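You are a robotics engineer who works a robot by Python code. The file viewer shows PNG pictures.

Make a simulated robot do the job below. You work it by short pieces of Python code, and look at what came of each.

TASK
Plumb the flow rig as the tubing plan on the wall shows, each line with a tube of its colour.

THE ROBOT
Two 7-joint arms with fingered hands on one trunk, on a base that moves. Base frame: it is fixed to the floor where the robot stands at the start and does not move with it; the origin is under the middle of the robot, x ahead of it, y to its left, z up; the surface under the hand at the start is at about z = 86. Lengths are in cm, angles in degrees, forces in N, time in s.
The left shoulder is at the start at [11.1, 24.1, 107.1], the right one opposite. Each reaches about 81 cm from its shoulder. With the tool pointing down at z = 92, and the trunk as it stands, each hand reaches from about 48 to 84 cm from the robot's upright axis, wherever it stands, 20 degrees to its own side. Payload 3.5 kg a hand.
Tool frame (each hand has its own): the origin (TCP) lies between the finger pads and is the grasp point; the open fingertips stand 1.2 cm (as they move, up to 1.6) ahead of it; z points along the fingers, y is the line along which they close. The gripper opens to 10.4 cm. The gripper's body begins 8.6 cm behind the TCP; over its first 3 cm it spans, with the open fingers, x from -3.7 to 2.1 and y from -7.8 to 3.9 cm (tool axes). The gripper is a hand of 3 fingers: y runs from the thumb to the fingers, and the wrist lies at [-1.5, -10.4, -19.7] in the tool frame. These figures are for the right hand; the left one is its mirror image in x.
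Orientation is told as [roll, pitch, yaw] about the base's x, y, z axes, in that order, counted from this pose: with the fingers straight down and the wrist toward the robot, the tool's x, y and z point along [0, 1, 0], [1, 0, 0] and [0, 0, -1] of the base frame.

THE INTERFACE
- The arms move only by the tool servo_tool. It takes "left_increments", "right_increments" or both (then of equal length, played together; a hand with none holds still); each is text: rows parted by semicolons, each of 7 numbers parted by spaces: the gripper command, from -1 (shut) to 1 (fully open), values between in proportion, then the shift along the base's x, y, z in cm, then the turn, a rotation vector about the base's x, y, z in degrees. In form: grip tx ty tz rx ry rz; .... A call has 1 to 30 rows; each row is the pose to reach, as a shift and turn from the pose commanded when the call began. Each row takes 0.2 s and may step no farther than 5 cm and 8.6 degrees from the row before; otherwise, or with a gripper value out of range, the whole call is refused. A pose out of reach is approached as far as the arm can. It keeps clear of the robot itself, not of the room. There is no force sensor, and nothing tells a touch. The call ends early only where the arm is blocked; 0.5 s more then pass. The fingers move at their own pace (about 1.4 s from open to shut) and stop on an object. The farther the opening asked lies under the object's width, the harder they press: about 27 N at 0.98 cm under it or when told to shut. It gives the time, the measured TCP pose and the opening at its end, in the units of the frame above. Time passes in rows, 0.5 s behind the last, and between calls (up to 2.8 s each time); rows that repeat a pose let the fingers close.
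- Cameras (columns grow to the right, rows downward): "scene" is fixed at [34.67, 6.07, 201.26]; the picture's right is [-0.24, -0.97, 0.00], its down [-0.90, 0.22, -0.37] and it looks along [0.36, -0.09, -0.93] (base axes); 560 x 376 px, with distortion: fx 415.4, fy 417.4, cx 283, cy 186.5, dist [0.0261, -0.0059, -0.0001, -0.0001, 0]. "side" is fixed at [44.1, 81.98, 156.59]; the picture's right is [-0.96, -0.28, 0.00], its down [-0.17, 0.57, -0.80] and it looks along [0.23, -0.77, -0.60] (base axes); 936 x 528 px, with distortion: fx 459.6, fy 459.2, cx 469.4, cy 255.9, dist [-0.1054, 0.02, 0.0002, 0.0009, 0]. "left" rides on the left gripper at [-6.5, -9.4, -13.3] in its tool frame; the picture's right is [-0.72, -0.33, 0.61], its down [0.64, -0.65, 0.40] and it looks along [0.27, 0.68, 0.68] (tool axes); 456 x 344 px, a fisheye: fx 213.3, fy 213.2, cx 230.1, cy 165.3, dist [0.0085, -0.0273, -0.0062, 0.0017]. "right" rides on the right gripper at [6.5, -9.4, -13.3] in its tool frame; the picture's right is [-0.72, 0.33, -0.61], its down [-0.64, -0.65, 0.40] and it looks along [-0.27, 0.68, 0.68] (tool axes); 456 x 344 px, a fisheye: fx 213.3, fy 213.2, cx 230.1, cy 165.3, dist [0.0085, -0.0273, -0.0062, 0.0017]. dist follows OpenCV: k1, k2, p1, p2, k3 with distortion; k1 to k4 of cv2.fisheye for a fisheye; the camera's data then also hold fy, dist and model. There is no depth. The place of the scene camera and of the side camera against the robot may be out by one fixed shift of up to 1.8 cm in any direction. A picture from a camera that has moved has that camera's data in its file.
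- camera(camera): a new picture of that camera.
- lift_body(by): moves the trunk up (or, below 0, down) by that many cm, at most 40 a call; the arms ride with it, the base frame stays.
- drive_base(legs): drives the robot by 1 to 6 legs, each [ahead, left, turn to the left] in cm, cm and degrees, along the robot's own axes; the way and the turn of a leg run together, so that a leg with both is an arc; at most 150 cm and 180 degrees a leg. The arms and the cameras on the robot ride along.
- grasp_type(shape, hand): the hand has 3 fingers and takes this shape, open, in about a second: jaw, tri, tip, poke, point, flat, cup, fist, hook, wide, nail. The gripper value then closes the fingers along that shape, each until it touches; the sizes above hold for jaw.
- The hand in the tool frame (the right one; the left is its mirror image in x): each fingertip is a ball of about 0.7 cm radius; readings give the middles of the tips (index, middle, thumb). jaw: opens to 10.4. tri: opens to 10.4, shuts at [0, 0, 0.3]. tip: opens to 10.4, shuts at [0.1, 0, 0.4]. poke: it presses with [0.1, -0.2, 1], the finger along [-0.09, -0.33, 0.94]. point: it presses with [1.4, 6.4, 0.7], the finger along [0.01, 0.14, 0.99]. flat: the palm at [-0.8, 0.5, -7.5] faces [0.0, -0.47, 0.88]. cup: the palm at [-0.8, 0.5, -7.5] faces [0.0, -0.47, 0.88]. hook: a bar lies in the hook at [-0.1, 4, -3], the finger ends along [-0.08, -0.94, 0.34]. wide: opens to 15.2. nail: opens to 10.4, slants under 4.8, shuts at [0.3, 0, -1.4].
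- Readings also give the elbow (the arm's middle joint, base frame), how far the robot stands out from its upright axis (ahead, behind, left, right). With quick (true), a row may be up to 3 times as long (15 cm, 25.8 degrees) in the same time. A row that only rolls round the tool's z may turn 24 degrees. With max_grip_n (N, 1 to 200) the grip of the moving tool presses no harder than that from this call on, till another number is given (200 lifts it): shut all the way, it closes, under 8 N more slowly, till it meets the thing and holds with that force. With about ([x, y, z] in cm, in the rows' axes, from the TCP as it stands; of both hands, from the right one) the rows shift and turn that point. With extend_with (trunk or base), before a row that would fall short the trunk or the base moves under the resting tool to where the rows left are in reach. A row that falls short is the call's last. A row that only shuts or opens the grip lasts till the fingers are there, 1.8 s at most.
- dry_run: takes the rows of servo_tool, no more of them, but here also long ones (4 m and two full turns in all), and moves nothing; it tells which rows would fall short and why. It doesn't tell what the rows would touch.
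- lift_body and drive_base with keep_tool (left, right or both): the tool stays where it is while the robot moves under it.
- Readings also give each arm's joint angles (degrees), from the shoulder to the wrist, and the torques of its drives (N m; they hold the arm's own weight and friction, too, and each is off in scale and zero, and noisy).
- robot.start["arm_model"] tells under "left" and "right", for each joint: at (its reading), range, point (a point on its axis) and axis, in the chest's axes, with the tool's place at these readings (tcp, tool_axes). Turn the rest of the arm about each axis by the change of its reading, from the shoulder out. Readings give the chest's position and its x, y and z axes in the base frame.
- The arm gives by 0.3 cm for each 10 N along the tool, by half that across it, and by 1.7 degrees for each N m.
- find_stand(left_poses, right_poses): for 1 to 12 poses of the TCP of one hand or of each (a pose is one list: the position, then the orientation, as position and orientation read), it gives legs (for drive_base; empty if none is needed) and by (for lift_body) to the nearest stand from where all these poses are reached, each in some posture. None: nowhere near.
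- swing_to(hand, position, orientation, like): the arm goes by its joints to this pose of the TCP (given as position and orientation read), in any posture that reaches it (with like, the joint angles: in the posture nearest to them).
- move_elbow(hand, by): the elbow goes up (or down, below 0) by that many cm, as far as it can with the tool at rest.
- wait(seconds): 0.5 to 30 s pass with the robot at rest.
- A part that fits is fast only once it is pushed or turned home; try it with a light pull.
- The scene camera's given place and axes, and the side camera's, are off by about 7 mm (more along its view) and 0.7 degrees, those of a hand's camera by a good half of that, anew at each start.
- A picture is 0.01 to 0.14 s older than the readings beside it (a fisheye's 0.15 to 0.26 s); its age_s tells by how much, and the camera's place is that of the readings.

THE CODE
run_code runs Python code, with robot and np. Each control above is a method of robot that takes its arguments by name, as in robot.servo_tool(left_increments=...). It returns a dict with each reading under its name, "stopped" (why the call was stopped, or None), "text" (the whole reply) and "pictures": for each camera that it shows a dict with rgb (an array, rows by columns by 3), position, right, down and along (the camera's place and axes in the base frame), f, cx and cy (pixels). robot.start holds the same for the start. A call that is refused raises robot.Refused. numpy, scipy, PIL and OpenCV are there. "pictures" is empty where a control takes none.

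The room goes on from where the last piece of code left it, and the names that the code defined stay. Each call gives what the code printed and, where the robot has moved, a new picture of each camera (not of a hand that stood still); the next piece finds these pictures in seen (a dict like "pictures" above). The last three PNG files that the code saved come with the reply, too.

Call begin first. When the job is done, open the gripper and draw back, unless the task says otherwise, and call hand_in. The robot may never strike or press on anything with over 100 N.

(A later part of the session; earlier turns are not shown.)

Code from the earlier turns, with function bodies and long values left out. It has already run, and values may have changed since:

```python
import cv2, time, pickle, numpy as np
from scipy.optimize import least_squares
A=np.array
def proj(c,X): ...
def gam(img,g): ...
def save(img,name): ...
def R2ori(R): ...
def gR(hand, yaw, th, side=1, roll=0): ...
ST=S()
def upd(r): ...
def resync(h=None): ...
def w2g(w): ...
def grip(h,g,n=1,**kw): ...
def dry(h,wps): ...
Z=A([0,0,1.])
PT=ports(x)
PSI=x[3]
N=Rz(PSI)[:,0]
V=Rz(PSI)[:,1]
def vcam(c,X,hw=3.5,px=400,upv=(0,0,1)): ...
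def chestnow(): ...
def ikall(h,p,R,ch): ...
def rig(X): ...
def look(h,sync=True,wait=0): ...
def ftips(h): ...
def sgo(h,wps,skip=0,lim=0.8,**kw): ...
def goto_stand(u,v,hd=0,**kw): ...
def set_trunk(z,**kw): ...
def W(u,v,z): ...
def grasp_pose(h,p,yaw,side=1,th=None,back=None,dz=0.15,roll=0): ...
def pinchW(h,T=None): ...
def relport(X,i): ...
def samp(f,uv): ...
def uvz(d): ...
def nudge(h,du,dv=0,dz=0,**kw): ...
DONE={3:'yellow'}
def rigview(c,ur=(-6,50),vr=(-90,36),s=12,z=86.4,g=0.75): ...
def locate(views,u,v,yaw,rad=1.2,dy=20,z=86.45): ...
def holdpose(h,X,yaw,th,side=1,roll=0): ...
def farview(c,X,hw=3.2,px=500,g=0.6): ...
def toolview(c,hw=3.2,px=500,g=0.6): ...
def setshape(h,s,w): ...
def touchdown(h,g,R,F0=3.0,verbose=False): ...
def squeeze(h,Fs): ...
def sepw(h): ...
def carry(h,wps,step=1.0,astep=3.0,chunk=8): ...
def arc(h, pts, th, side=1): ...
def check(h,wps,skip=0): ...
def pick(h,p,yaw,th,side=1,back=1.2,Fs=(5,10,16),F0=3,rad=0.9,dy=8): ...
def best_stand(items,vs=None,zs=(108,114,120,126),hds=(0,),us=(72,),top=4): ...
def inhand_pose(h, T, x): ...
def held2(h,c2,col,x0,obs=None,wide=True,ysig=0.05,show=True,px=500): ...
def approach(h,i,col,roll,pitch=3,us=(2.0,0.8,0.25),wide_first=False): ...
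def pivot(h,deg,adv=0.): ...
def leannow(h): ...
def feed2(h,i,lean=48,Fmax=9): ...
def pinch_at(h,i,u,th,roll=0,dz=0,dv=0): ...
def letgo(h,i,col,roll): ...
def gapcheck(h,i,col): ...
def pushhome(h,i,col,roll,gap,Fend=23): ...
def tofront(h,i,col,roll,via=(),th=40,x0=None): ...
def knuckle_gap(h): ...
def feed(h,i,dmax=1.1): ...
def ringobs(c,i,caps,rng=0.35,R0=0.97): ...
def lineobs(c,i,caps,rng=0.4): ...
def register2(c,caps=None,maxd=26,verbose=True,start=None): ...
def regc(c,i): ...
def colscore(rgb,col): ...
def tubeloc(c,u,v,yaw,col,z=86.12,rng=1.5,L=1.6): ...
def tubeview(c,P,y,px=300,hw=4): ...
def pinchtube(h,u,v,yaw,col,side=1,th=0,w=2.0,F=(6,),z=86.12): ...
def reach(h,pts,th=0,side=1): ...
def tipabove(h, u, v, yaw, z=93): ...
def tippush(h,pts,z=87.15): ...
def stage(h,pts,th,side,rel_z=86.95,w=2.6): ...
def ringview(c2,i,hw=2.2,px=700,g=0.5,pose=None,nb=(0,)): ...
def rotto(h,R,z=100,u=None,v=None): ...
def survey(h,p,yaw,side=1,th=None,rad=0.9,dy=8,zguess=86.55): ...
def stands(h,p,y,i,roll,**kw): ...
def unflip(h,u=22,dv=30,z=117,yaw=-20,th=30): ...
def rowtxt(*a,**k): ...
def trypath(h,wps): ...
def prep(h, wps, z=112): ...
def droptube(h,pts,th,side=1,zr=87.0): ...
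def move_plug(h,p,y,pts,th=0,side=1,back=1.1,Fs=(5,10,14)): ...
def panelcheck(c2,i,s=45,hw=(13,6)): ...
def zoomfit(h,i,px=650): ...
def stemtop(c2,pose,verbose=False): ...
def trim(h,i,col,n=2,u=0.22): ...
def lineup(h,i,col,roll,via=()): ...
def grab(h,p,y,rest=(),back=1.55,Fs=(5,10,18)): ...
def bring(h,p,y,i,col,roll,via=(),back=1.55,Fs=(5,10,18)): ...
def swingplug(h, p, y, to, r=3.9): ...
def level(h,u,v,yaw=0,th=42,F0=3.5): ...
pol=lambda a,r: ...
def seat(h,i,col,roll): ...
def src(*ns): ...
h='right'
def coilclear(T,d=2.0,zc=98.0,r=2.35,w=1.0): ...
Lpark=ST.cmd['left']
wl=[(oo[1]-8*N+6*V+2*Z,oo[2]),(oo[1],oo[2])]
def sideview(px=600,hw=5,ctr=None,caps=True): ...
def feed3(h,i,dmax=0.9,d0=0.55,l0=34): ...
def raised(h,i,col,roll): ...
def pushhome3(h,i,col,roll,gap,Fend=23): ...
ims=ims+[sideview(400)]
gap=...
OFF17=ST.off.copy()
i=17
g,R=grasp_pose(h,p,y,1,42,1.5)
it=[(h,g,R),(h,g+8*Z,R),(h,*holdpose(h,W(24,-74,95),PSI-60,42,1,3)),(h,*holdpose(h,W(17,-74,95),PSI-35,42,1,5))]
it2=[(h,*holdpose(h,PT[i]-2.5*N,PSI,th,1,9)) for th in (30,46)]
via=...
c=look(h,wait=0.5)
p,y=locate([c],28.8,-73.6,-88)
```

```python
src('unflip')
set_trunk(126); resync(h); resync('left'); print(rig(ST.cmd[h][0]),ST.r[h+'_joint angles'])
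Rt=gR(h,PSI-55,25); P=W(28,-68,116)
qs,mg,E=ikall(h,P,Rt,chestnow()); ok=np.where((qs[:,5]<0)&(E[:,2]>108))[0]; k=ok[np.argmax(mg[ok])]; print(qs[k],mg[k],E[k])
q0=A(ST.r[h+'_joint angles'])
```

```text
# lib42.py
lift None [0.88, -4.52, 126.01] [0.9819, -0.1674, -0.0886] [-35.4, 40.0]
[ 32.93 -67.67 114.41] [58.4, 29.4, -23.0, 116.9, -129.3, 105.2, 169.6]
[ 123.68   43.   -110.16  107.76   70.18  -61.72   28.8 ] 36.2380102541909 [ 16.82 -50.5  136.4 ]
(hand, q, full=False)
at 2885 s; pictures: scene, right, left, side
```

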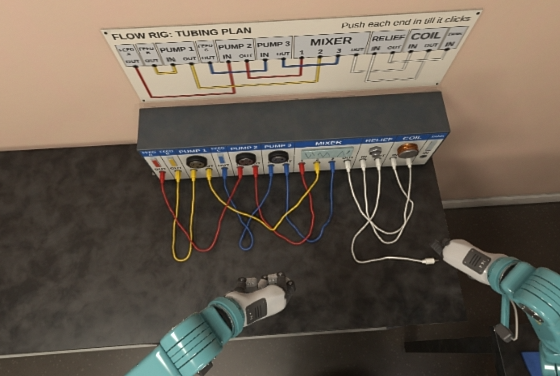

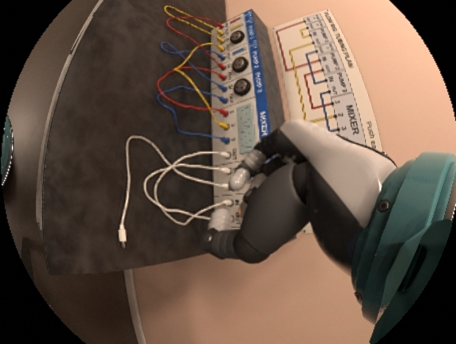

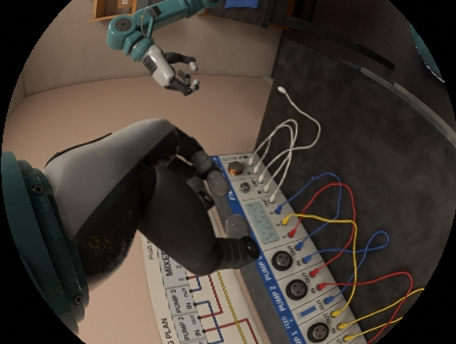

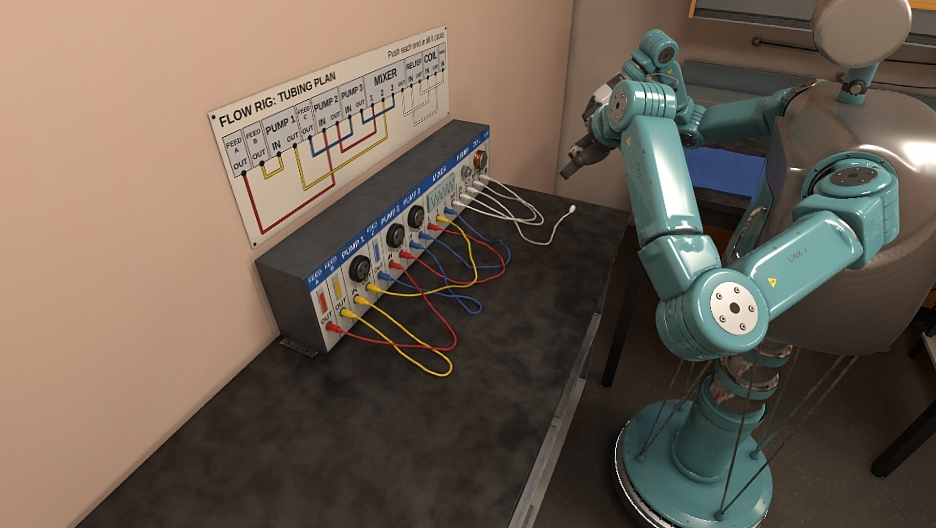

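```python
ok=np.where((qs[:,5]<0)&(E[:,2]>114)&(E[:,2]<126)&(E[:,1]<-35))[0]; k=ok[np.argmax(mg[ok])]; print(qs[k],mg[k],E[k])
r=upd(robot.swing_to(hand=h,position=[float(x) for x in P],orientation=[float(x) for x in R2ori(Rt)],like=[float(x) for x in qs[k]])); resync(h)
print(r['stopped'],r[h+'_joint angles'],r[h+'_elbow'])
set_trunk(119); resync(h); resync('left')
g,R=grasp_pose(h,p,y,1,42,1.5); print(dry(h,[(g+11*Z,R),(g,R)]+via)['text'][:200])
```

```text
[ 89.8   42.23 -66.44 107.76  55.88 -85.54  16.3 ] 29.459379883109833 [ 19.48 -50.68 124.75]
None [88.3, 41.8, -64.4, 107.9, 55.1, -86.6, 15.5] [19.53, -50.28, 123.88]
lift None [2.5, -4.71, 119.09] [0.9761, -0.1664, -0.1399] [-28.4, 47.0]
every row is in reach
right fingertips at the last pose, as now bent (base frame): [[60.3, -39.6, 96.1], [57.5, -40.5, 99.1], [57.5, -42.3, 95.8]]
at 2891 s; pictures: scene, right, left, side
```

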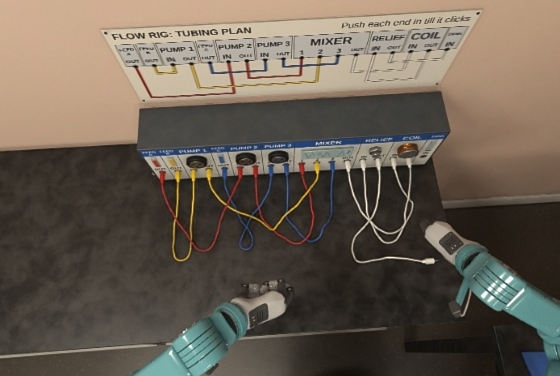

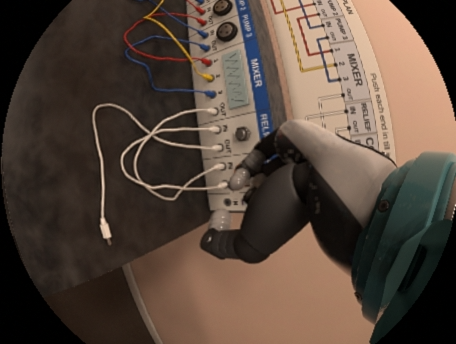

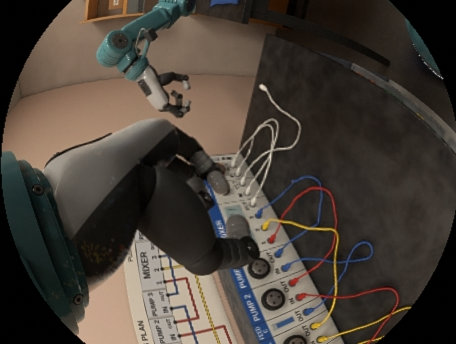

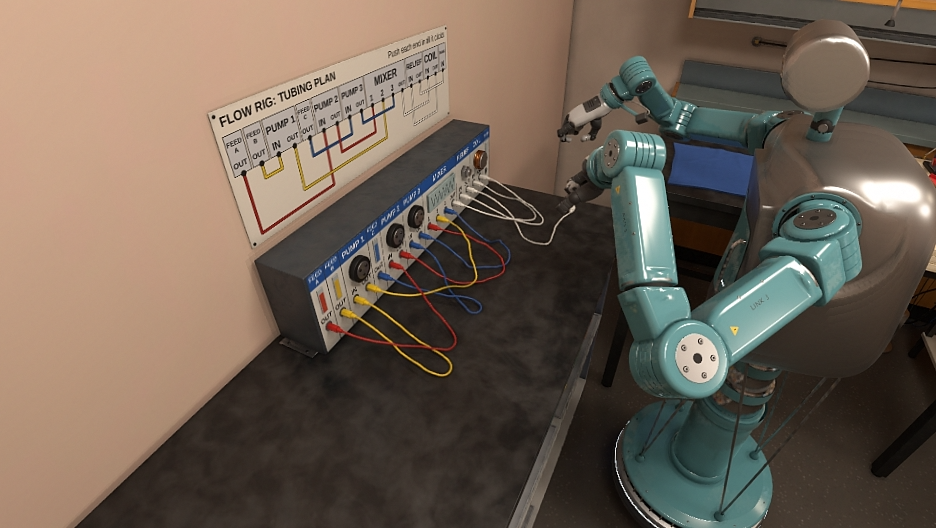

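```python
grab(h,p,y,via)
c=look(h,sync=False,wait=0.5); save(toolview(c,3,400,0.55),'a.png'); print(check(h,via),ST.r[h+'_joint angles'],ST.r[h+'_elbow'])
```

```text
survey [ 47.24 -38.11  86.69 -97.75   0.04] moved [-0.05  0.03  0.14] inl 152 188
touch dz -0.10 at [0.1  0.04 0.02] F [-0.31 -0.62  5.84] w 2.52 idx [ 0.13  1.82 -1.46] th [ 0.15 -1.99 -1.6 ]
squeezed (5, 10, 18) w 0.65 idx [ 1.    0.82 -1.43] th [-0.04 -1.32 -1.5 ]
margins [30, 35, 54] clear [25.7, 3.4] every row is in reach

True [62.0, 31.1, -70.9, 102.1, 6.7, -104.5, 38.4] [20.67, -45.72, 103.72]
at 2910 s; pictures: scene, right, side, b.png, a.png
```

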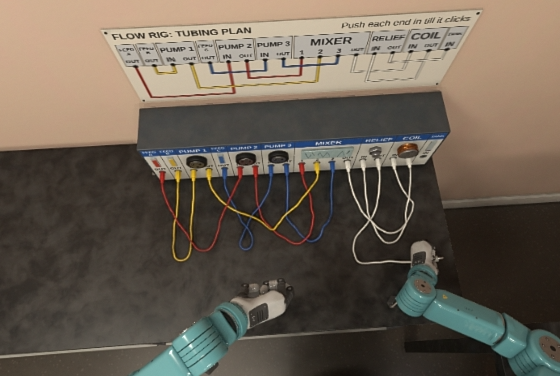

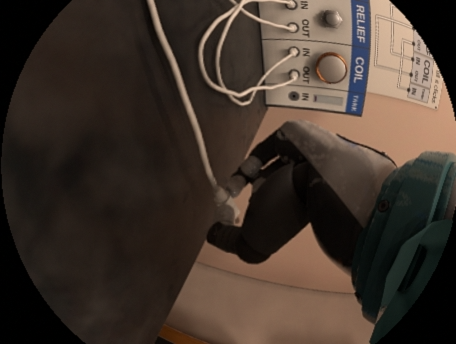

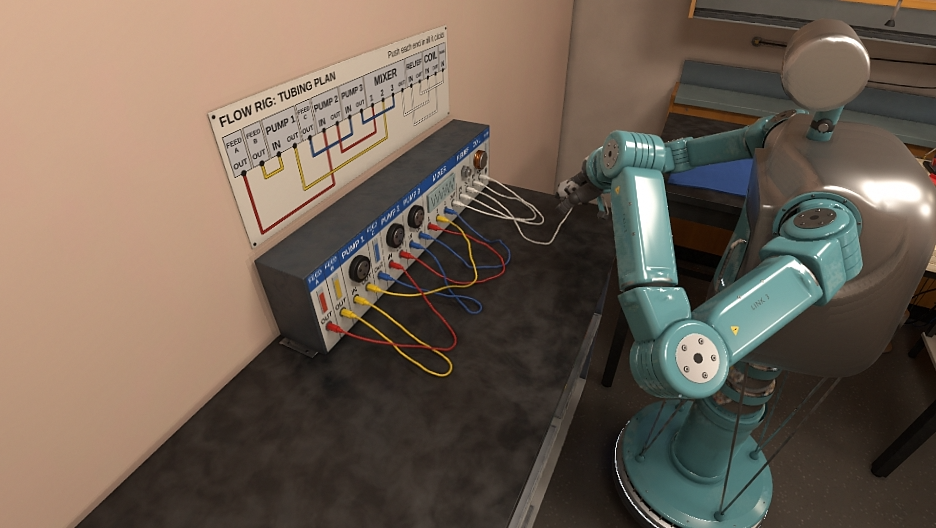

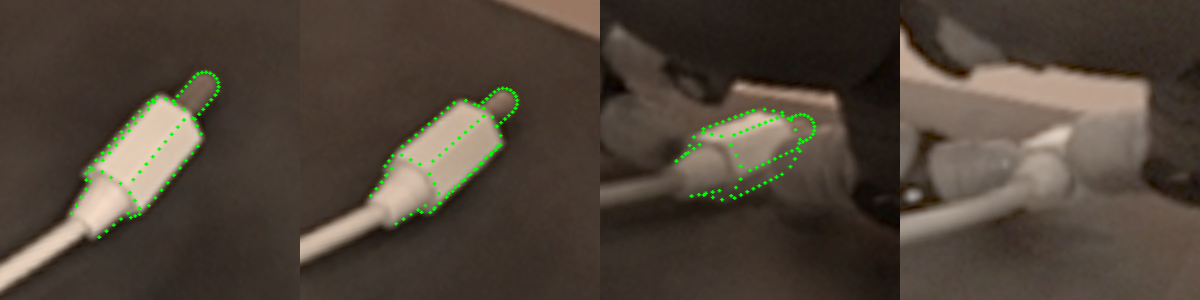

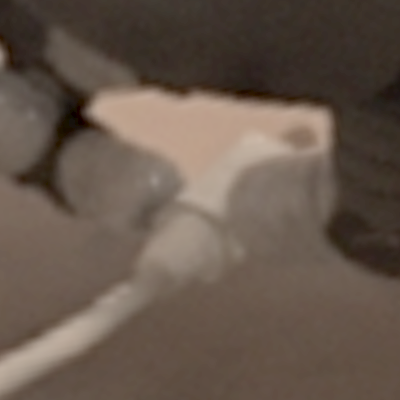

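```python
src('held2')
print(ftips(h))
c['shift']=np.zeros(3)
xm,tp,ims=held2(h,c,'white',[1.3,-0.2,-0.05,0,35,0],px=500); save(np.hstack(ims),'a.png')
```

```text
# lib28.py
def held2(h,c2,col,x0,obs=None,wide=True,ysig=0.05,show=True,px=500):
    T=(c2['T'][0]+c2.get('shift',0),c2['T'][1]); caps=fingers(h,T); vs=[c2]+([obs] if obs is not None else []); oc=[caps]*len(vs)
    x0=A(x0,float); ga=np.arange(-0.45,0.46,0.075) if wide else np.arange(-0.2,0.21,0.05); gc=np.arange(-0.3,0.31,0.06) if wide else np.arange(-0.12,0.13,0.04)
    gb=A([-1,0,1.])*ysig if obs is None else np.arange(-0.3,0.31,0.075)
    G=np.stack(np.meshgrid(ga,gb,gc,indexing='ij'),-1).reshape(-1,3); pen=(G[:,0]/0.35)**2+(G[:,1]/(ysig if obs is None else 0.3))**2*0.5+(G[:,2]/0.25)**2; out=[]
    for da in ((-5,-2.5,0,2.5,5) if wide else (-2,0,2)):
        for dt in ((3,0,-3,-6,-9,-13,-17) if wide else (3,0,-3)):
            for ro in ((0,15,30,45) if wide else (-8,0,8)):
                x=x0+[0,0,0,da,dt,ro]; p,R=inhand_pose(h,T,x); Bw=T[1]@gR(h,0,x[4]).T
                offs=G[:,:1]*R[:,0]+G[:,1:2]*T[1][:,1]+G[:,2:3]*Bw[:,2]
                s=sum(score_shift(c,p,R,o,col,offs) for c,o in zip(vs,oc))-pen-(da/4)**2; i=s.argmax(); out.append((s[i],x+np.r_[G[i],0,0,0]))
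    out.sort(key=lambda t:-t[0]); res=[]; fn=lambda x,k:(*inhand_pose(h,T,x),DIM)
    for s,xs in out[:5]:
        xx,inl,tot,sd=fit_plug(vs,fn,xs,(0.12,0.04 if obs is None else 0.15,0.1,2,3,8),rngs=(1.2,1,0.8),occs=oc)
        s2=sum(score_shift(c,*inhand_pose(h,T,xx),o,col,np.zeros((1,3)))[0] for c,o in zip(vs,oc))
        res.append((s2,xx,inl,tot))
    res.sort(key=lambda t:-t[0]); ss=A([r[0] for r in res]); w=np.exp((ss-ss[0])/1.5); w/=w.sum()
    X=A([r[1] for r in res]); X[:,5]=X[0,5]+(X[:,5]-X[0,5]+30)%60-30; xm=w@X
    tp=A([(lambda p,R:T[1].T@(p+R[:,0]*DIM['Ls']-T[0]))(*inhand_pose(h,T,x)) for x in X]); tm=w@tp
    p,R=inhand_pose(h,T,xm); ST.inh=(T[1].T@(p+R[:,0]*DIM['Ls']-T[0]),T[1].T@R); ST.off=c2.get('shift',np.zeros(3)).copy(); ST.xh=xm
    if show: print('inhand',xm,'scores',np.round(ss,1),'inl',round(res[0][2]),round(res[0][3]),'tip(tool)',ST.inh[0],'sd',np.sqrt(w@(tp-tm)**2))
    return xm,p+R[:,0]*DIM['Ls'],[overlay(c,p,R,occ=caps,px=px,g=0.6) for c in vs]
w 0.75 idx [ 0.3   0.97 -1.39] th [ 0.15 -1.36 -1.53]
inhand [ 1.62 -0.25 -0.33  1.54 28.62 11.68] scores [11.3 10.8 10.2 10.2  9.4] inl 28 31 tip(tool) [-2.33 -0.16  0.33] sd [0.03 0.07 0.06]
at 2910 s; pictures: a.png
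```

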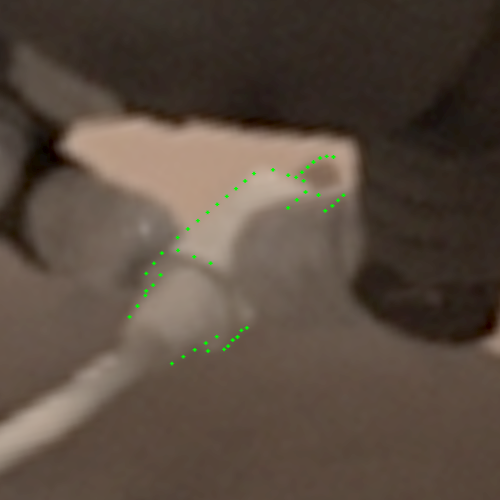

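```python
src('move_plug','stage','touchdown','squeeze','survey','grasp_pose')
```

```text
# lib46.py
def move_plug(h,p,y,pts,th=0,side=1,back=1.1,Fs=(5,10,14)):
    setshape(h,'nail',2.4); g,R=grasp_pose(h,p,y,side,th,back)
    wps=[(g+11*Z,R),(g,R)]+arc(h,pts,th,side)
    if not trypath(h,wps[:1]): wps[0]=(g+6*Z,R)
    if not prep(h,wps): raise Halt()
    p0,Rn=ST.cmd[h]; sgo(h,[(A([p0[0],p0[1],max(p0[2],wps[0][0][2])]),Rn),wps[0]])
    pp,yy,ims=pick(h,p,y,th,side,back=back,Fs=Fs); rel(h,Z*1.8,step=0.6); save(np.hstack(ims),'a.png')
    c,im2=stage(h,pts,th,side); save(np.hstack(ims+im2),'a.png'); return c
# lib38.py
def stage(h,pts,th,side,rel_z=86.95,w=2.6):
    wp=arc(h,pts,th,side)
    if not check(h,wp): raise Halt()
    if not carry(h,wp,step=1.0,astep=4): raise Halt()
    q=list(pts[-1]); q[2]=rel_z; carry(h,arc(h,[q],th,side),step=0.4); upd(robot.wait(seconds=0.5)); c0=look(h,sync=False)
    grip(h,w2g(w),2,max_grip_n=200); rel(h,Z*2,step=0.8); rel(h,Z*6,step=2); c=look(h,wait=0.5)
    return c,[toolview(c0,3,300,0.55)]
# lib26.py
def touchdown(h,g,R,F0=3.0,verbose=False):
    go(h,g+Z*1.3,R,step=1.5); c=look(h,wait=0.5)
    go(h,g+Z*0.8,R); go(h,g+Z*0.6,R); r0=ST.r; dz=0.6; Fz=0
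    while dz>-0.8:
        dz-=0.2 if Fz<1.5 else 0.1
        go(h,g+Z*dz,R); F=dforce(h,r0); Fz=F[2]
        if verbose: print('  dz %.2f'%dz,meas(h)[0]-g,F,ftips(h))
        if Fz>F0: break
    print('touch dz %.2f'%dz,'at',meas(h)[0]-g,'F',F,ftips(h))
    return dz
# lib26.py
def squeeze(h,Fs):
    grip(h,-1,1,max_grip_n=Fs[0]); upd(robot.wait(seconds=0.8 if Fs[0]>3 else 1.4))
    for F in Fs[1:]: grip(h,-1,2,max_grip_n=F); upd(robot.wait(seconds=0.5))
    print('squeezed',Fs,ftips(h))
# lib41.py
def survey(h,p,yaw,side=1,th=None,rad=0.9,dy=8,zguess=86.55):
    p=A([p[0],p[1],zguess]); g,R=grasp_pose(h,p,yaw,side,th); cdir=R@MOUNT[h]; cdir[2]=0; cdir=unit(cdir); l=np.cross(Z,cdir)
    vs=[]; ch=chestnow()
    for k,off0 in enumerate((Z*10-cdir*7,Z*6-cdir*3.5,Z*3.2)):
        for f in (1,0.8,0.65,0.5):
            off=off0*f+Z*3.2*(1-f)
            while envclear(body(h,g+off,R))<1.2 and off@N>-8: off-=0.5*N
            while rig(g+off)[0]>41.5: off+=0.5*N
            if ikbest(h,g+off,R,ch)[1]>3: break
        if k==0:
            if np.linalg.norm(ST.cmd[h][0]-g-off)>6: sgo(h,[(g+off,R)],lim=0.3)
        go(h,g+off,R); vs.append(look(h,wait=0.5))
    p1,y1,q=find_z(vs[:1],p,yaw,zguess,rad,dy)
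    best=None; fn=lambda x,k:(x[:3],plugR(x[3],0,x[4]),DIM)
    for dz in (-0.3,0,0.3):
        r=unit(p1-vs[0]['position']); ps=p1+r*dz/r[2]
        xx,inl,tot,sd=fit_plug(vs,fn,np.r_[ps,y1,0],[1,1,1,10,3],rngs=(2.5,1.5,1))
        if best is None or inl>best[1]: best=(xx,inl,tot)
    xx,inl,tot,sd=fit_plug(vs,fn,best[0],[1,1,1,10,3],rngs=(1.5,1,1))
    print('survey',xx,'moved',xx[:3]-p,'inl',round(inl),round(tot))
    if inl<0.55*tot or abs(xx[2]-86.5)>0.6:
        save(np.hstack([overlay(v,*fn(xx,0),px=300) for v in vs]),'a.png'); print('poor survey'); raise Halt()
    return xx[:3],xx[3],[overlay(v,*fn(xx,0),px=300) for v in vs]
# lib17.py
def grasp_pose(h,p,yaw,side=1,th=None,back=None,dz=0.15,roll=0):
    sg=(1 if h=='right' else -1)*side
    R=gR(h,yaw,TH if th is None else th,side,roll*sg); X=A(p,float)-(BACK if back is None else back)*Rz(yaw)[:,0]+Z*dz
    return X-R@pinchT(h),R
at 2910 s; pictures: none, as the robot has not moved
```

```python
c,ims=stage(h,[(28.5,-72.3,89,-75,38),(28.5,-72.3,88.2,-60,34)],34,1,rel_z=87.1)
sgo(h,[(W(26,-72,103),gR(h,PSI-45,20))]); c=look(h,wait=0.5); save(rigview(c,(10,42),(-82,-50),18),'b.png')
```

```text
margins [33, 32] clear [26.3, 0.1] every row is in reach
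at 2919 s; pictures: scene, right, side, b.png
```

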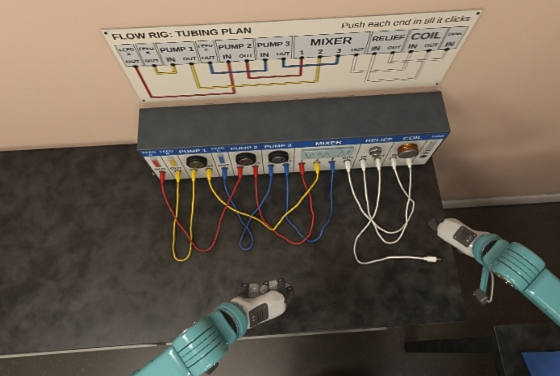

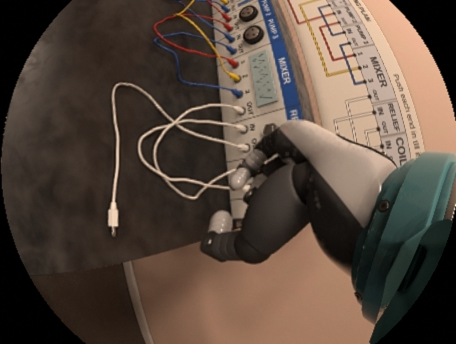

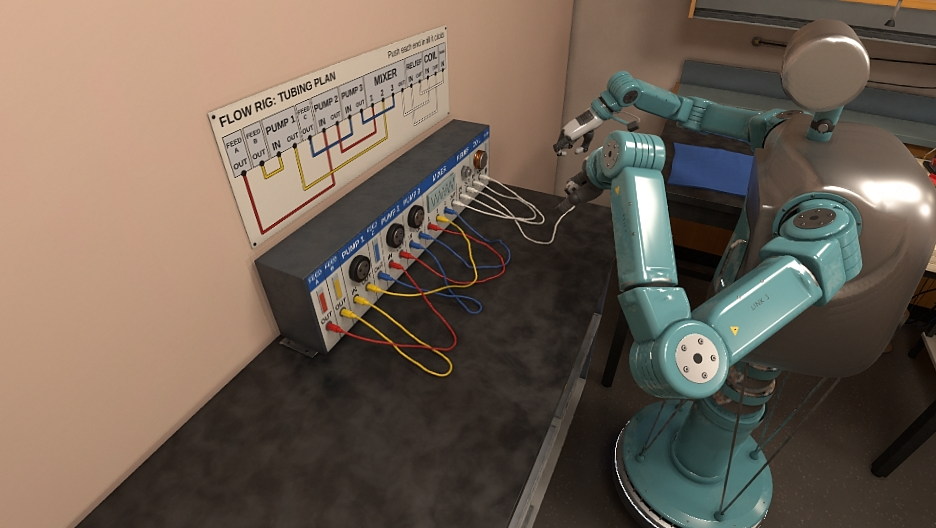

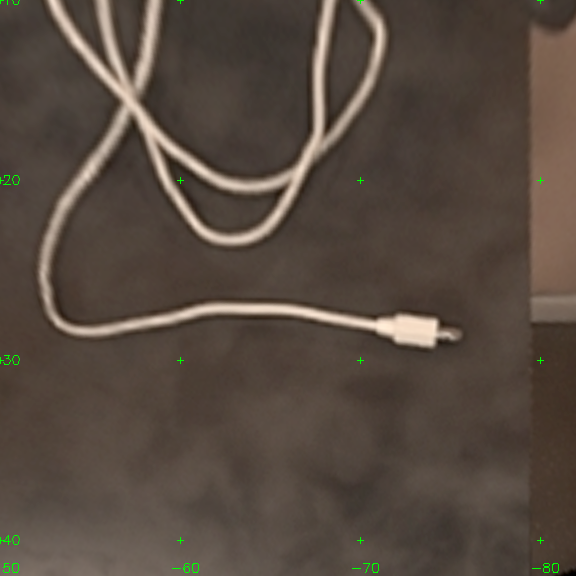

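```python
p,y=locate([c],28.4,-74.2,-96)
grab(h,p,y,via,back=1.42)
c=look(h,sync=False,wait=0.5); c['shift']=np.zeros(3); print(ftips(h))
xm,tp,ims=held2(h,c,'white',[1.3,-0.2,-0.05,0,40,0],px=500); save(np.hstack(ims),'a.png')
```

```text
plug [ 28.47 -74.14] -96.3 [7.11, 65.2, 71.3]
survey [  47.53  -38.7    86.66 -106.99    1.01] moved [ 0.   -0.08  0.11] inl 119 157
touch dz -0.30 at [ 0.25 -0.02 -0.01] F [-0.08 -1.31  6.74] w 2.35 idx [ 0.25  1.9  -1.38] th [ 0.16 -1.95 -1.48]
squeezed (5, 10, 18) w 1.01 idx [ 0.31  1.11 -1.39] th [ 0.25 -1.31 -1.64]
w 0.87 idx [ 0.31  1.11 -1.39] th [ 0.41 -1.28 -1.48]
inhand [ 1.35 -0.2  -0.11 -1.56 36.45  6.36] scores [12.2 12.  11.7 10.8 10.2] inl 28 34 tip(tool) [-1.98 -0.27  0.34] sd [0.01 0.05 0.  ]
at 2938 s; pictures: scene, right, side, b.png, a.png
```

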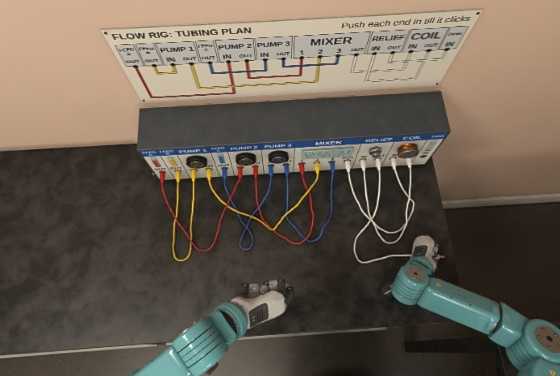

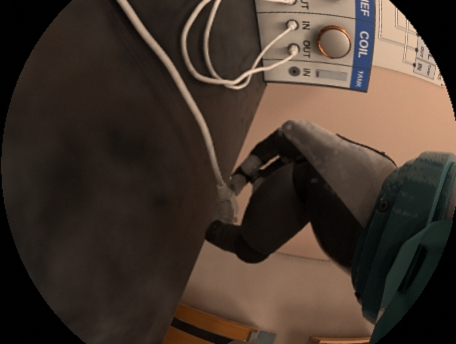

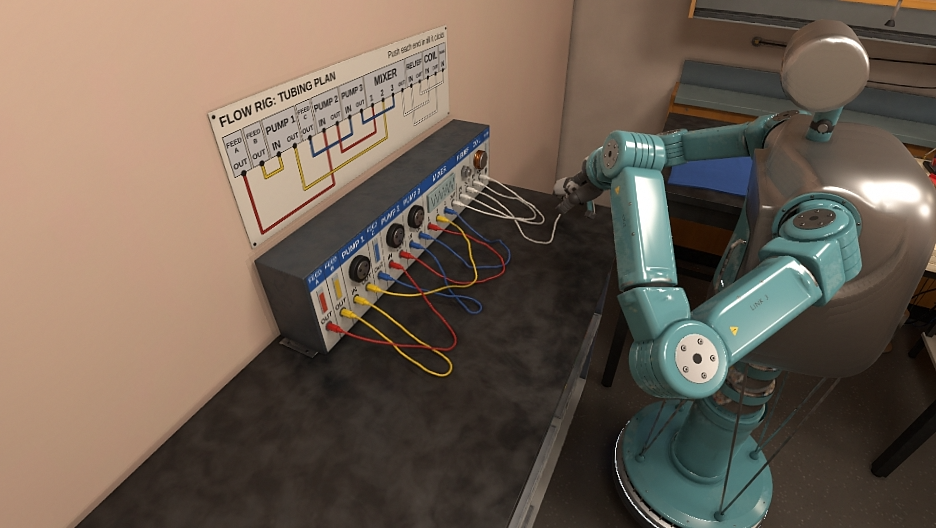

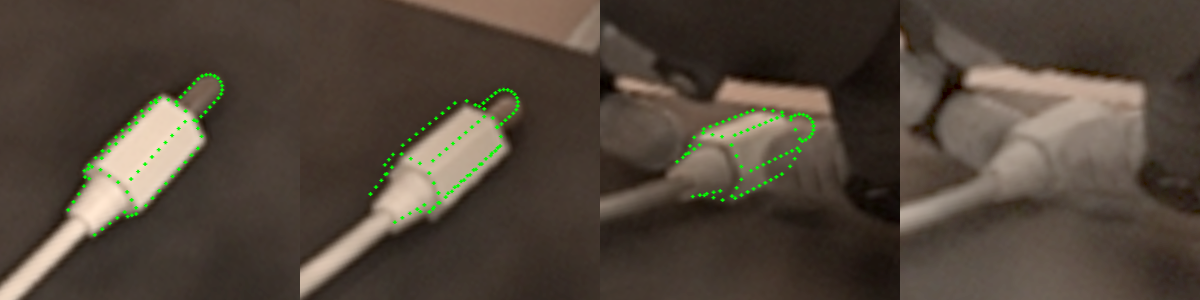

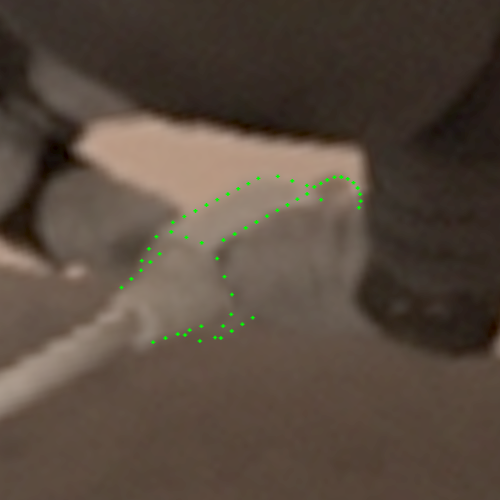

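```python
assert check(h,via); assert carry(h,via); print(ftips(h))
goto_stand(72,-52,keep_tool='right'); resync('left'); set_trunk(115,keep_tool='right'); resync(h); resync('left')
print(ftips(h),ST.r[h+'_joint angles'],ST.r[h+'_elbow'])
ims=tofront(h,i,'white',9,via=[holdpose(h,W(13,-75,95),PSI-15,42,1,7)])
c=look(h,wait=0.5); c2=regc(c,i); register2(c,start=c2['shift'])
save(np.hstack(ims),'a.png'); save(panelcheck(c2,i),'b.png'); print(ST.r[h+'_joint angles'],ST.r[h+'_elbow'])
```

```text
margins [30, 35, 54] clear [24.6, 2.5] every row is in reach

w 0.87 idx [ 0.31  1.11 -1.39] th [ 0.27 -1.25 -1.47]
drive None [-2.14 -4.21 -9.8 ] -> [8.93, -9.57, -9.4]
stand [ 71.37 -51.92] 0.1920638798488703
lift None [14.95, -10.36, 115.02] [0.9706, -0.164, -0.1762] [-24.5, 50.9]
w 0.86 idx [ 0.44  1.07 -1.29] th [ 0.27 -1.25 -1.47] [78.7, 61.6, -75.1, 124.9, 31.9, -56.0, 8.2] [24.64, -62.04, 109.05]
margins [34, 50] clear [34.1, 4.0] every row is in reach

inhand [ 1.59 -0.23 -0.13  1.56 28.91 48.59] scores [8.8 8.6 8.2 7.8 6.6] inl 18 30 tip(tool) [-2.39 -0.15  0.16] sd [0.03 0.03 0.05]
w 0.70 idx [ 0.47  0.99 -1.28] th [ 0.32 -1.19 -1.54] tip [ 4.54 -0.01  0.5 ] ports 0
register2: no rings
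[79.5, 52.6, -75.8, 82.3, 116.4, -35.3, -93.8] [28.42, -59.73, 108.18]
at 2955 s; pictures: scene, right, left, side, a.png, b.png
```

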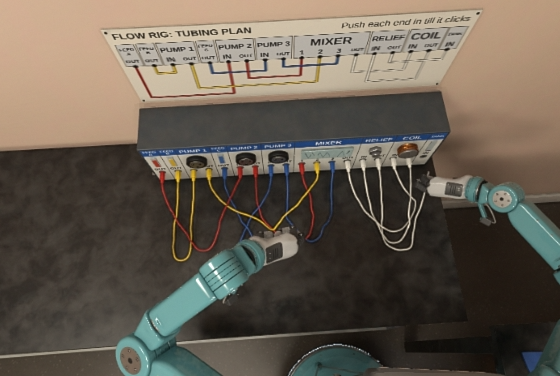

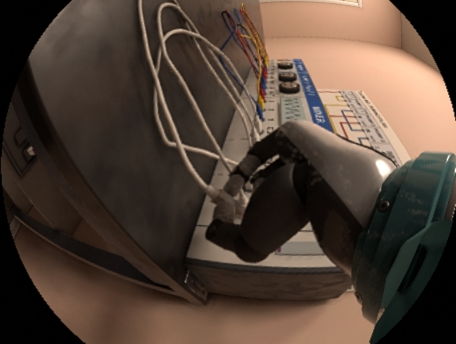

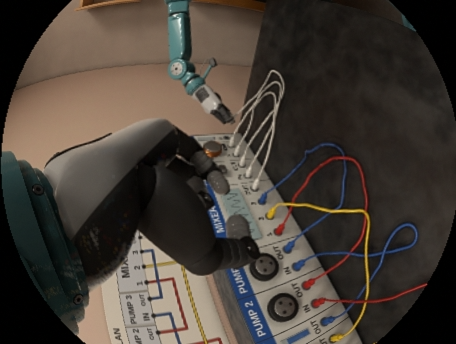

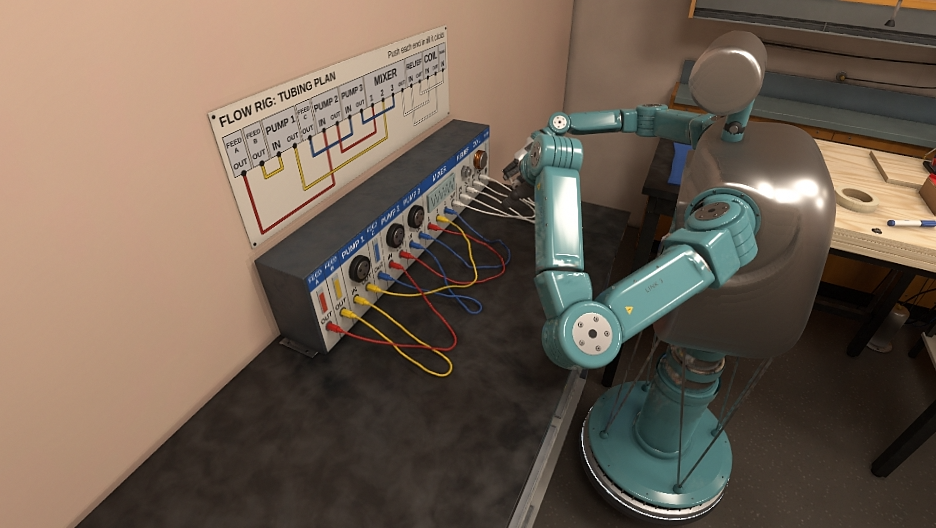

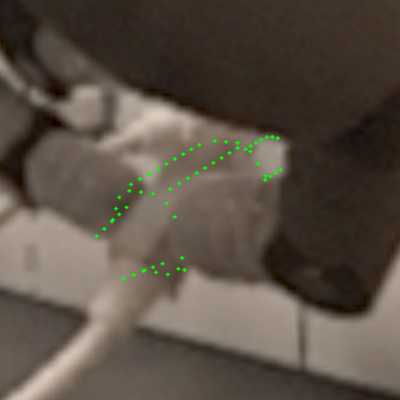

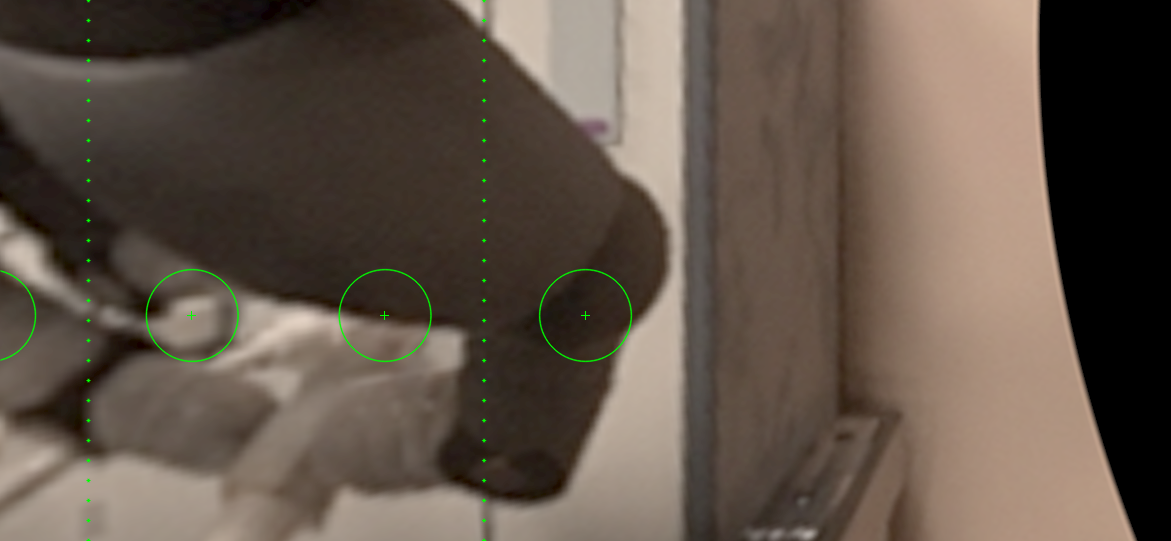

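```python
out=[]
for x0 in ([1.6,-0.2,-0.15,0,26,0],[1.6,-0.2,-0.3,0,14,0]):
    xm,tp,ims=held2(h,c2,'white',x0,px=450); out+=ims; print(relport(tp,i))
save(np.hstack(out+[toolview(c,3,450,0.55)]),'a.png')
cl=look('left'); save(gam(vcam(cl,pinchW(h),5,600)['rgb'],0.7),'b.png')
```

```text
inhand [ 1.61 -0.2  -0.23  2.96 12.3   9.05] scores [12.8 12.  11.2 10.4  9.9] inl 25 33 tip(tool) [-2.74 -0.04 -0.56] sd [0.07 0.08 0.41]
[ 4.73 -0.04  1.29]
inhand [ 1.59 -0.19 -0.27  2.33  7.4  10.74] scores [12.7 12.3 12.3 11.7 10.5] inl 26 34 tip(tool) [-2.77 -0.06 -0.78] sd [0.02 0.03 0.07]
[ 4.85 -0.09  1.47]
at 2955 s; pictures: a.png, b.png
```

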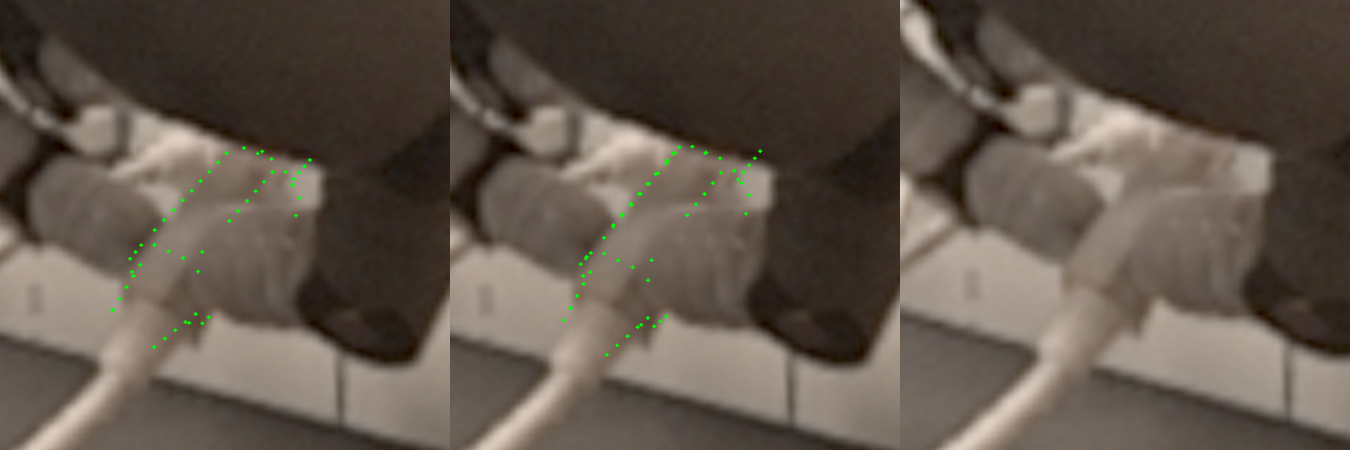

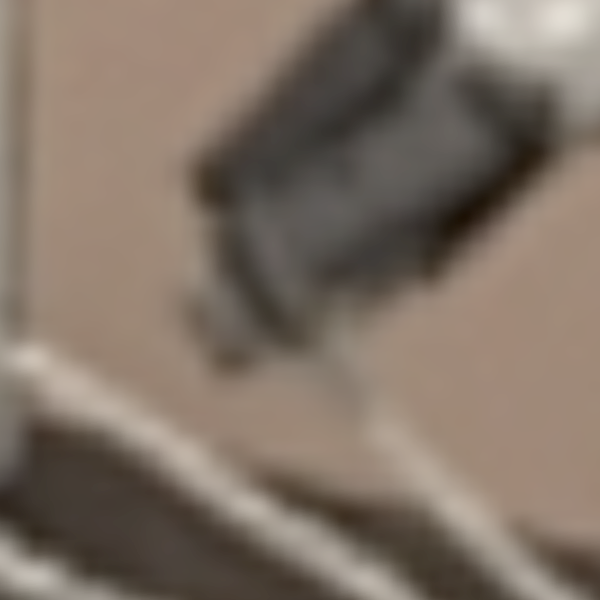

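```python
resync(h)
c,ims=stage(h,[(14,-75,92,-15,34),(20,-74.7,90,-30,28),(20.5,-74.5,88.6,-30,26)],26,1,rel_z=87.2)
sgo(h,[(W(20,-74,101),gR(h,PSI-30,20))]); c=look(h,wait=0.5); save(rigview(c,(2,36),(-82,-50),18),'b.png'); save(ims[0],'a.png')
```

```text
margins [37, 21, 22] clear [35.8, 0.4] every row is in reach
at 2966 s; pictures: scene, right, side, b.png, a.png
```

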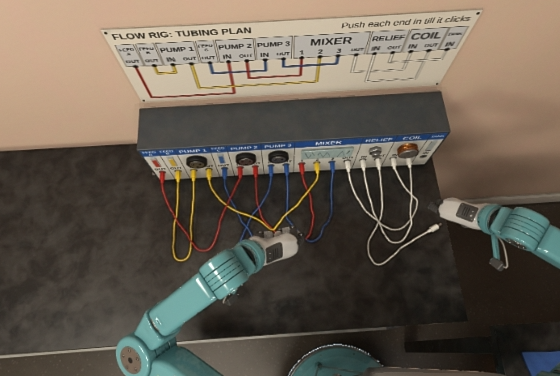

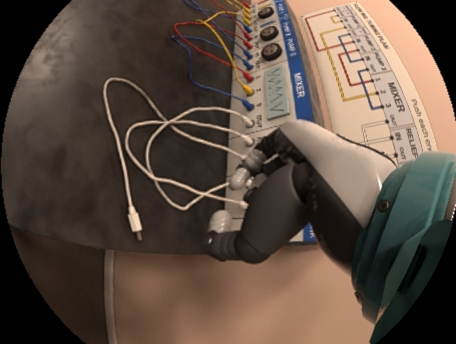

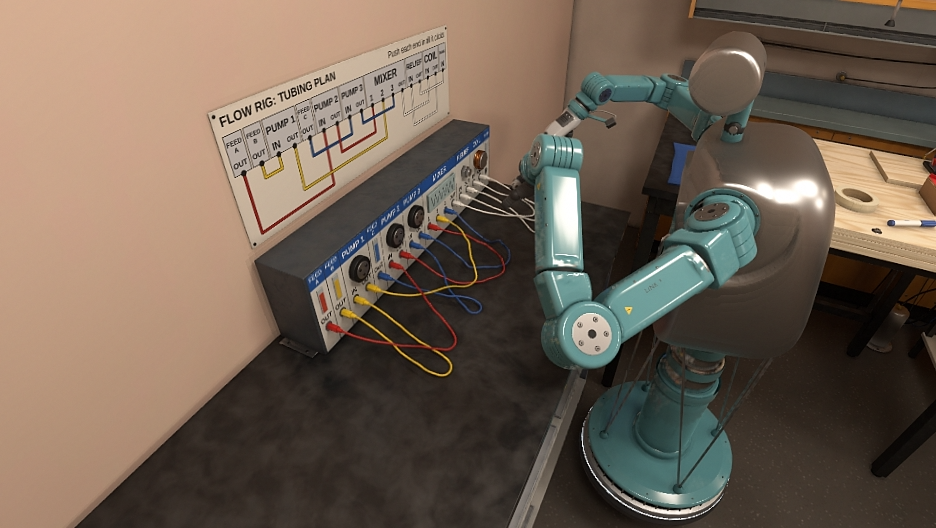

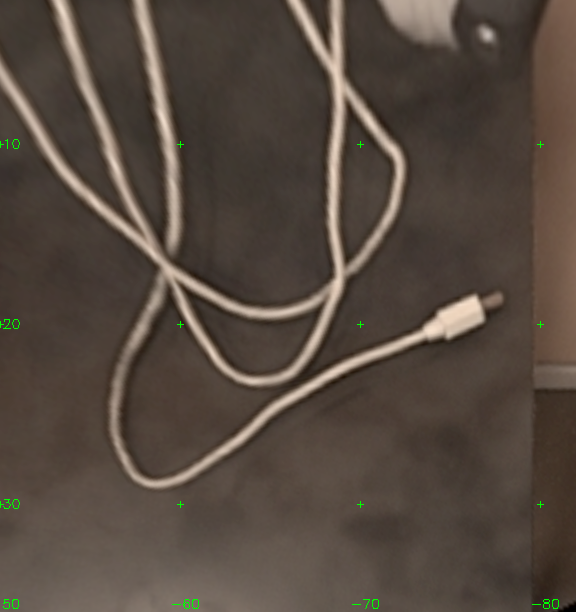

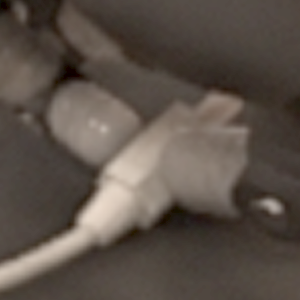

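```python
p,y=locate([c],19.1,-76.7,-64)
b=stands(h,p,y,i,9,vs=(-53,-50),zs=(112,115,118),us=(71.5,74))
via=[holdpose(h,W(17,-75.5,90.3),PSI-45,42,1,2),holdpose(h,W(12,-75.5,91.5),PSI-20,42,1,6)]
g,R=grasp_pose(h,p,y,1,42,1.4); print(check(h,[(g+11*Z,R),(g,R)]+via+[holdpose(h,PT[i]-2.5*N,PSI,32,1,9),holdpose(h,PT[i]-2.5*N,PSI,46,1,9)]))
```

```text
plug [ 19.13 -76.54] -64.0 [7.36, 69.3, 71.7]
now [20, 37, 45, 17]
[(23, 74, -53, 0, 115), (21, 71.5, -53, 0, 118), (20, 71.5, -50, 0, 118), (19, 74, -50, 0, 115)]
margins [14, 21, 20, 36, 35, 45] clear [28.9, -1.3] every row is in reach

True
at 2966 s; pictures: scene, side
```

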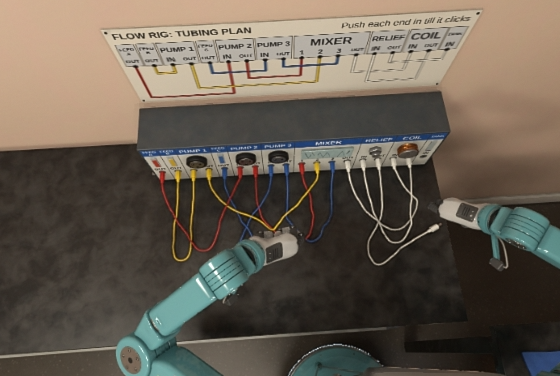

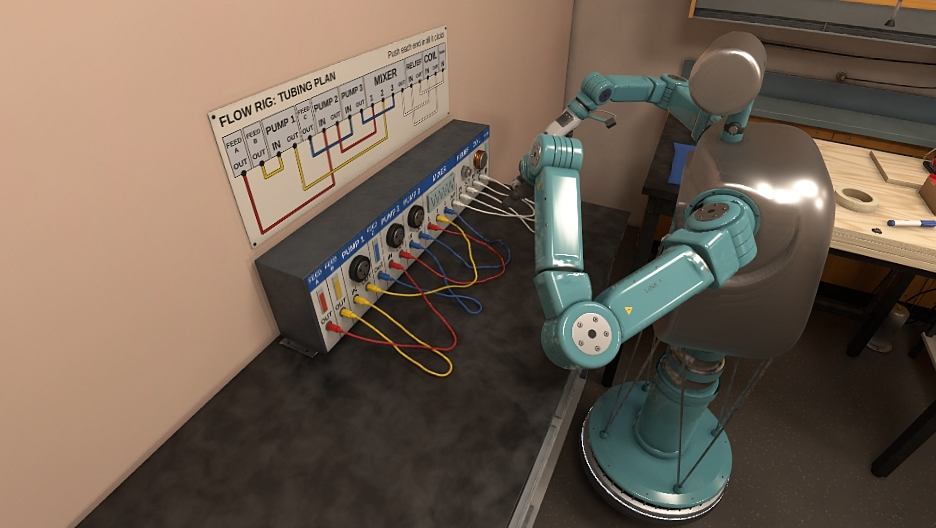

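```python
REF17=ST.c2; CF=c2 if False else None
code='''
HANDPOLY=A([(198,165),(225,155),(272,116),(302,114),(362,146),(385,160),(456,135),(456,344),(360,335),(350,292),(318,258),(308,236),(272,263),(245,272),(199,246)],np.int32)
HMASK=np.ones((344,456),np.uint8); cv2.fillPoly(HMASK,[HANDPOLY],0)
GV,GZ=np.meshgrid(np.arange(-70.8,-77.5,-0.05),np.arange(105.5,85.6,-0.05)); GX=PT[17]+(GV[...,None]+74.8)*V+(GZ[...,None]-PT[17][2])*Z
def ortho(c,sh=np.zeros(3)):
    uv=proj(c,(GX-sh).reshape(-1,3)).astype(np.float32).reshape(*GV.shape,2)
    g=np.log(c['rgb'][...,1].astype(np.float32)+8); im=cv2.remap(g,uv[...,0],uv[...,1],cv2.INTER_CUBIC); m=cv2.remap(HMASK.astype(np.float32),uv[...,0],uv[...,1],cv2.INTER_LINEAR)>0.99
    m&=np.hypot(uv[...,0]-230,uv[...,1]-165)<215
    return im,m
def hp(im,m):
    m=m.astype(np.float32); b=lambda s:cv2.GaussianBlur(im*m,(0,0),s)/(cv2.GaussianBlur(m,(0,0),s)+1e-6); return b(1.2)-b(5)
def reg18(c,ref=None,show=False):
    ref=ref or REF17; a,ma=ortho(ref); static=~((GV>-71.9)&(GZ<96.5))
    b,mb=ortho(c); m=ma&mb&static; m=cv2.erode(m.astype(np.uint8),np.ones((7,7),np.uint8))>0; m2=cv2.erode(m.astype(np.uint8),np.ones((3,3),np.uint8))>0; fa=hp(a,m)[m2]
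    def rs(x):
        b,_=ortho(c,x[0]*N+x[1]*V+x[2]*Z); return np.r_[(hp(b,m)[m2]-fa)/0.05/30,x/0.2]
    so=least_squares(rs,np.array([1e-3,1e-3,1e-3]),loss='soft_l1',f_scale=0.05,diff_step=None,x_scale=0.1,max_nfev=25,jac=lambda x:np.stack([(rs(x+0.02*e)-rs(x-0.02*e))/0.04 for e in np.eye(3)],1))
    x=so.x; sh=x[0]*N+x[1]*V+x[2]*Z; d=dict(c); d['shift']=sh; d['position']=c['position']+sh; b,_=ortho(c,sh); cc=np.corrcoef(hp(b,m)[m2],fa)[0,1]; d['nport']=round(float(cc),2)
    if show:
        f=lambda t:np.clip(128+300*hp(t,m)*m,0,255).astype(np.uint8); d['im']=np.hstack([np.dstack([f(a)]*3),np.dstack([f(b)]*3),np.dstack([f(a),f(b),f(b)])])
    return d
'''
open('lib58.py','w').write(code); exec(code)
ims=[]
for q in [(7.5,-71.5,96,40),(6,-73,96.5,36)]:
    sgo(h,[holdpose(h,W(*q[:3]),PSI,q[3],1,9)]); c=look(h,wait=0.5)
    d1=register2(c); d2=reg18(c,show=True); print('match',uvz(d2['shift']),d2['nport']); ims.append(d2['im'])
save(np.hstack(ims),'a.png')
```

```text
register2 rings {18: 36} lines {17: (4, 0.0)} shift uvz [-0.01 -0.01 -0.07] rot [ 0.01 -0.01  0.01] R 1.021 rms 0.026
match [ 0.01  0.01 -0.08] 0.96
register2 rings {18: 25} lines {17: (7, -0.0)} shift uvz [ 0.04 -0.06 -0.04] rot [-0.02 -0.01  0.  ] R 1.019 rms 0.024
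match [ 0.14 -0.01 -0.09] 0.96
at 2970 s; pictures: scene, right, side, a.png
```

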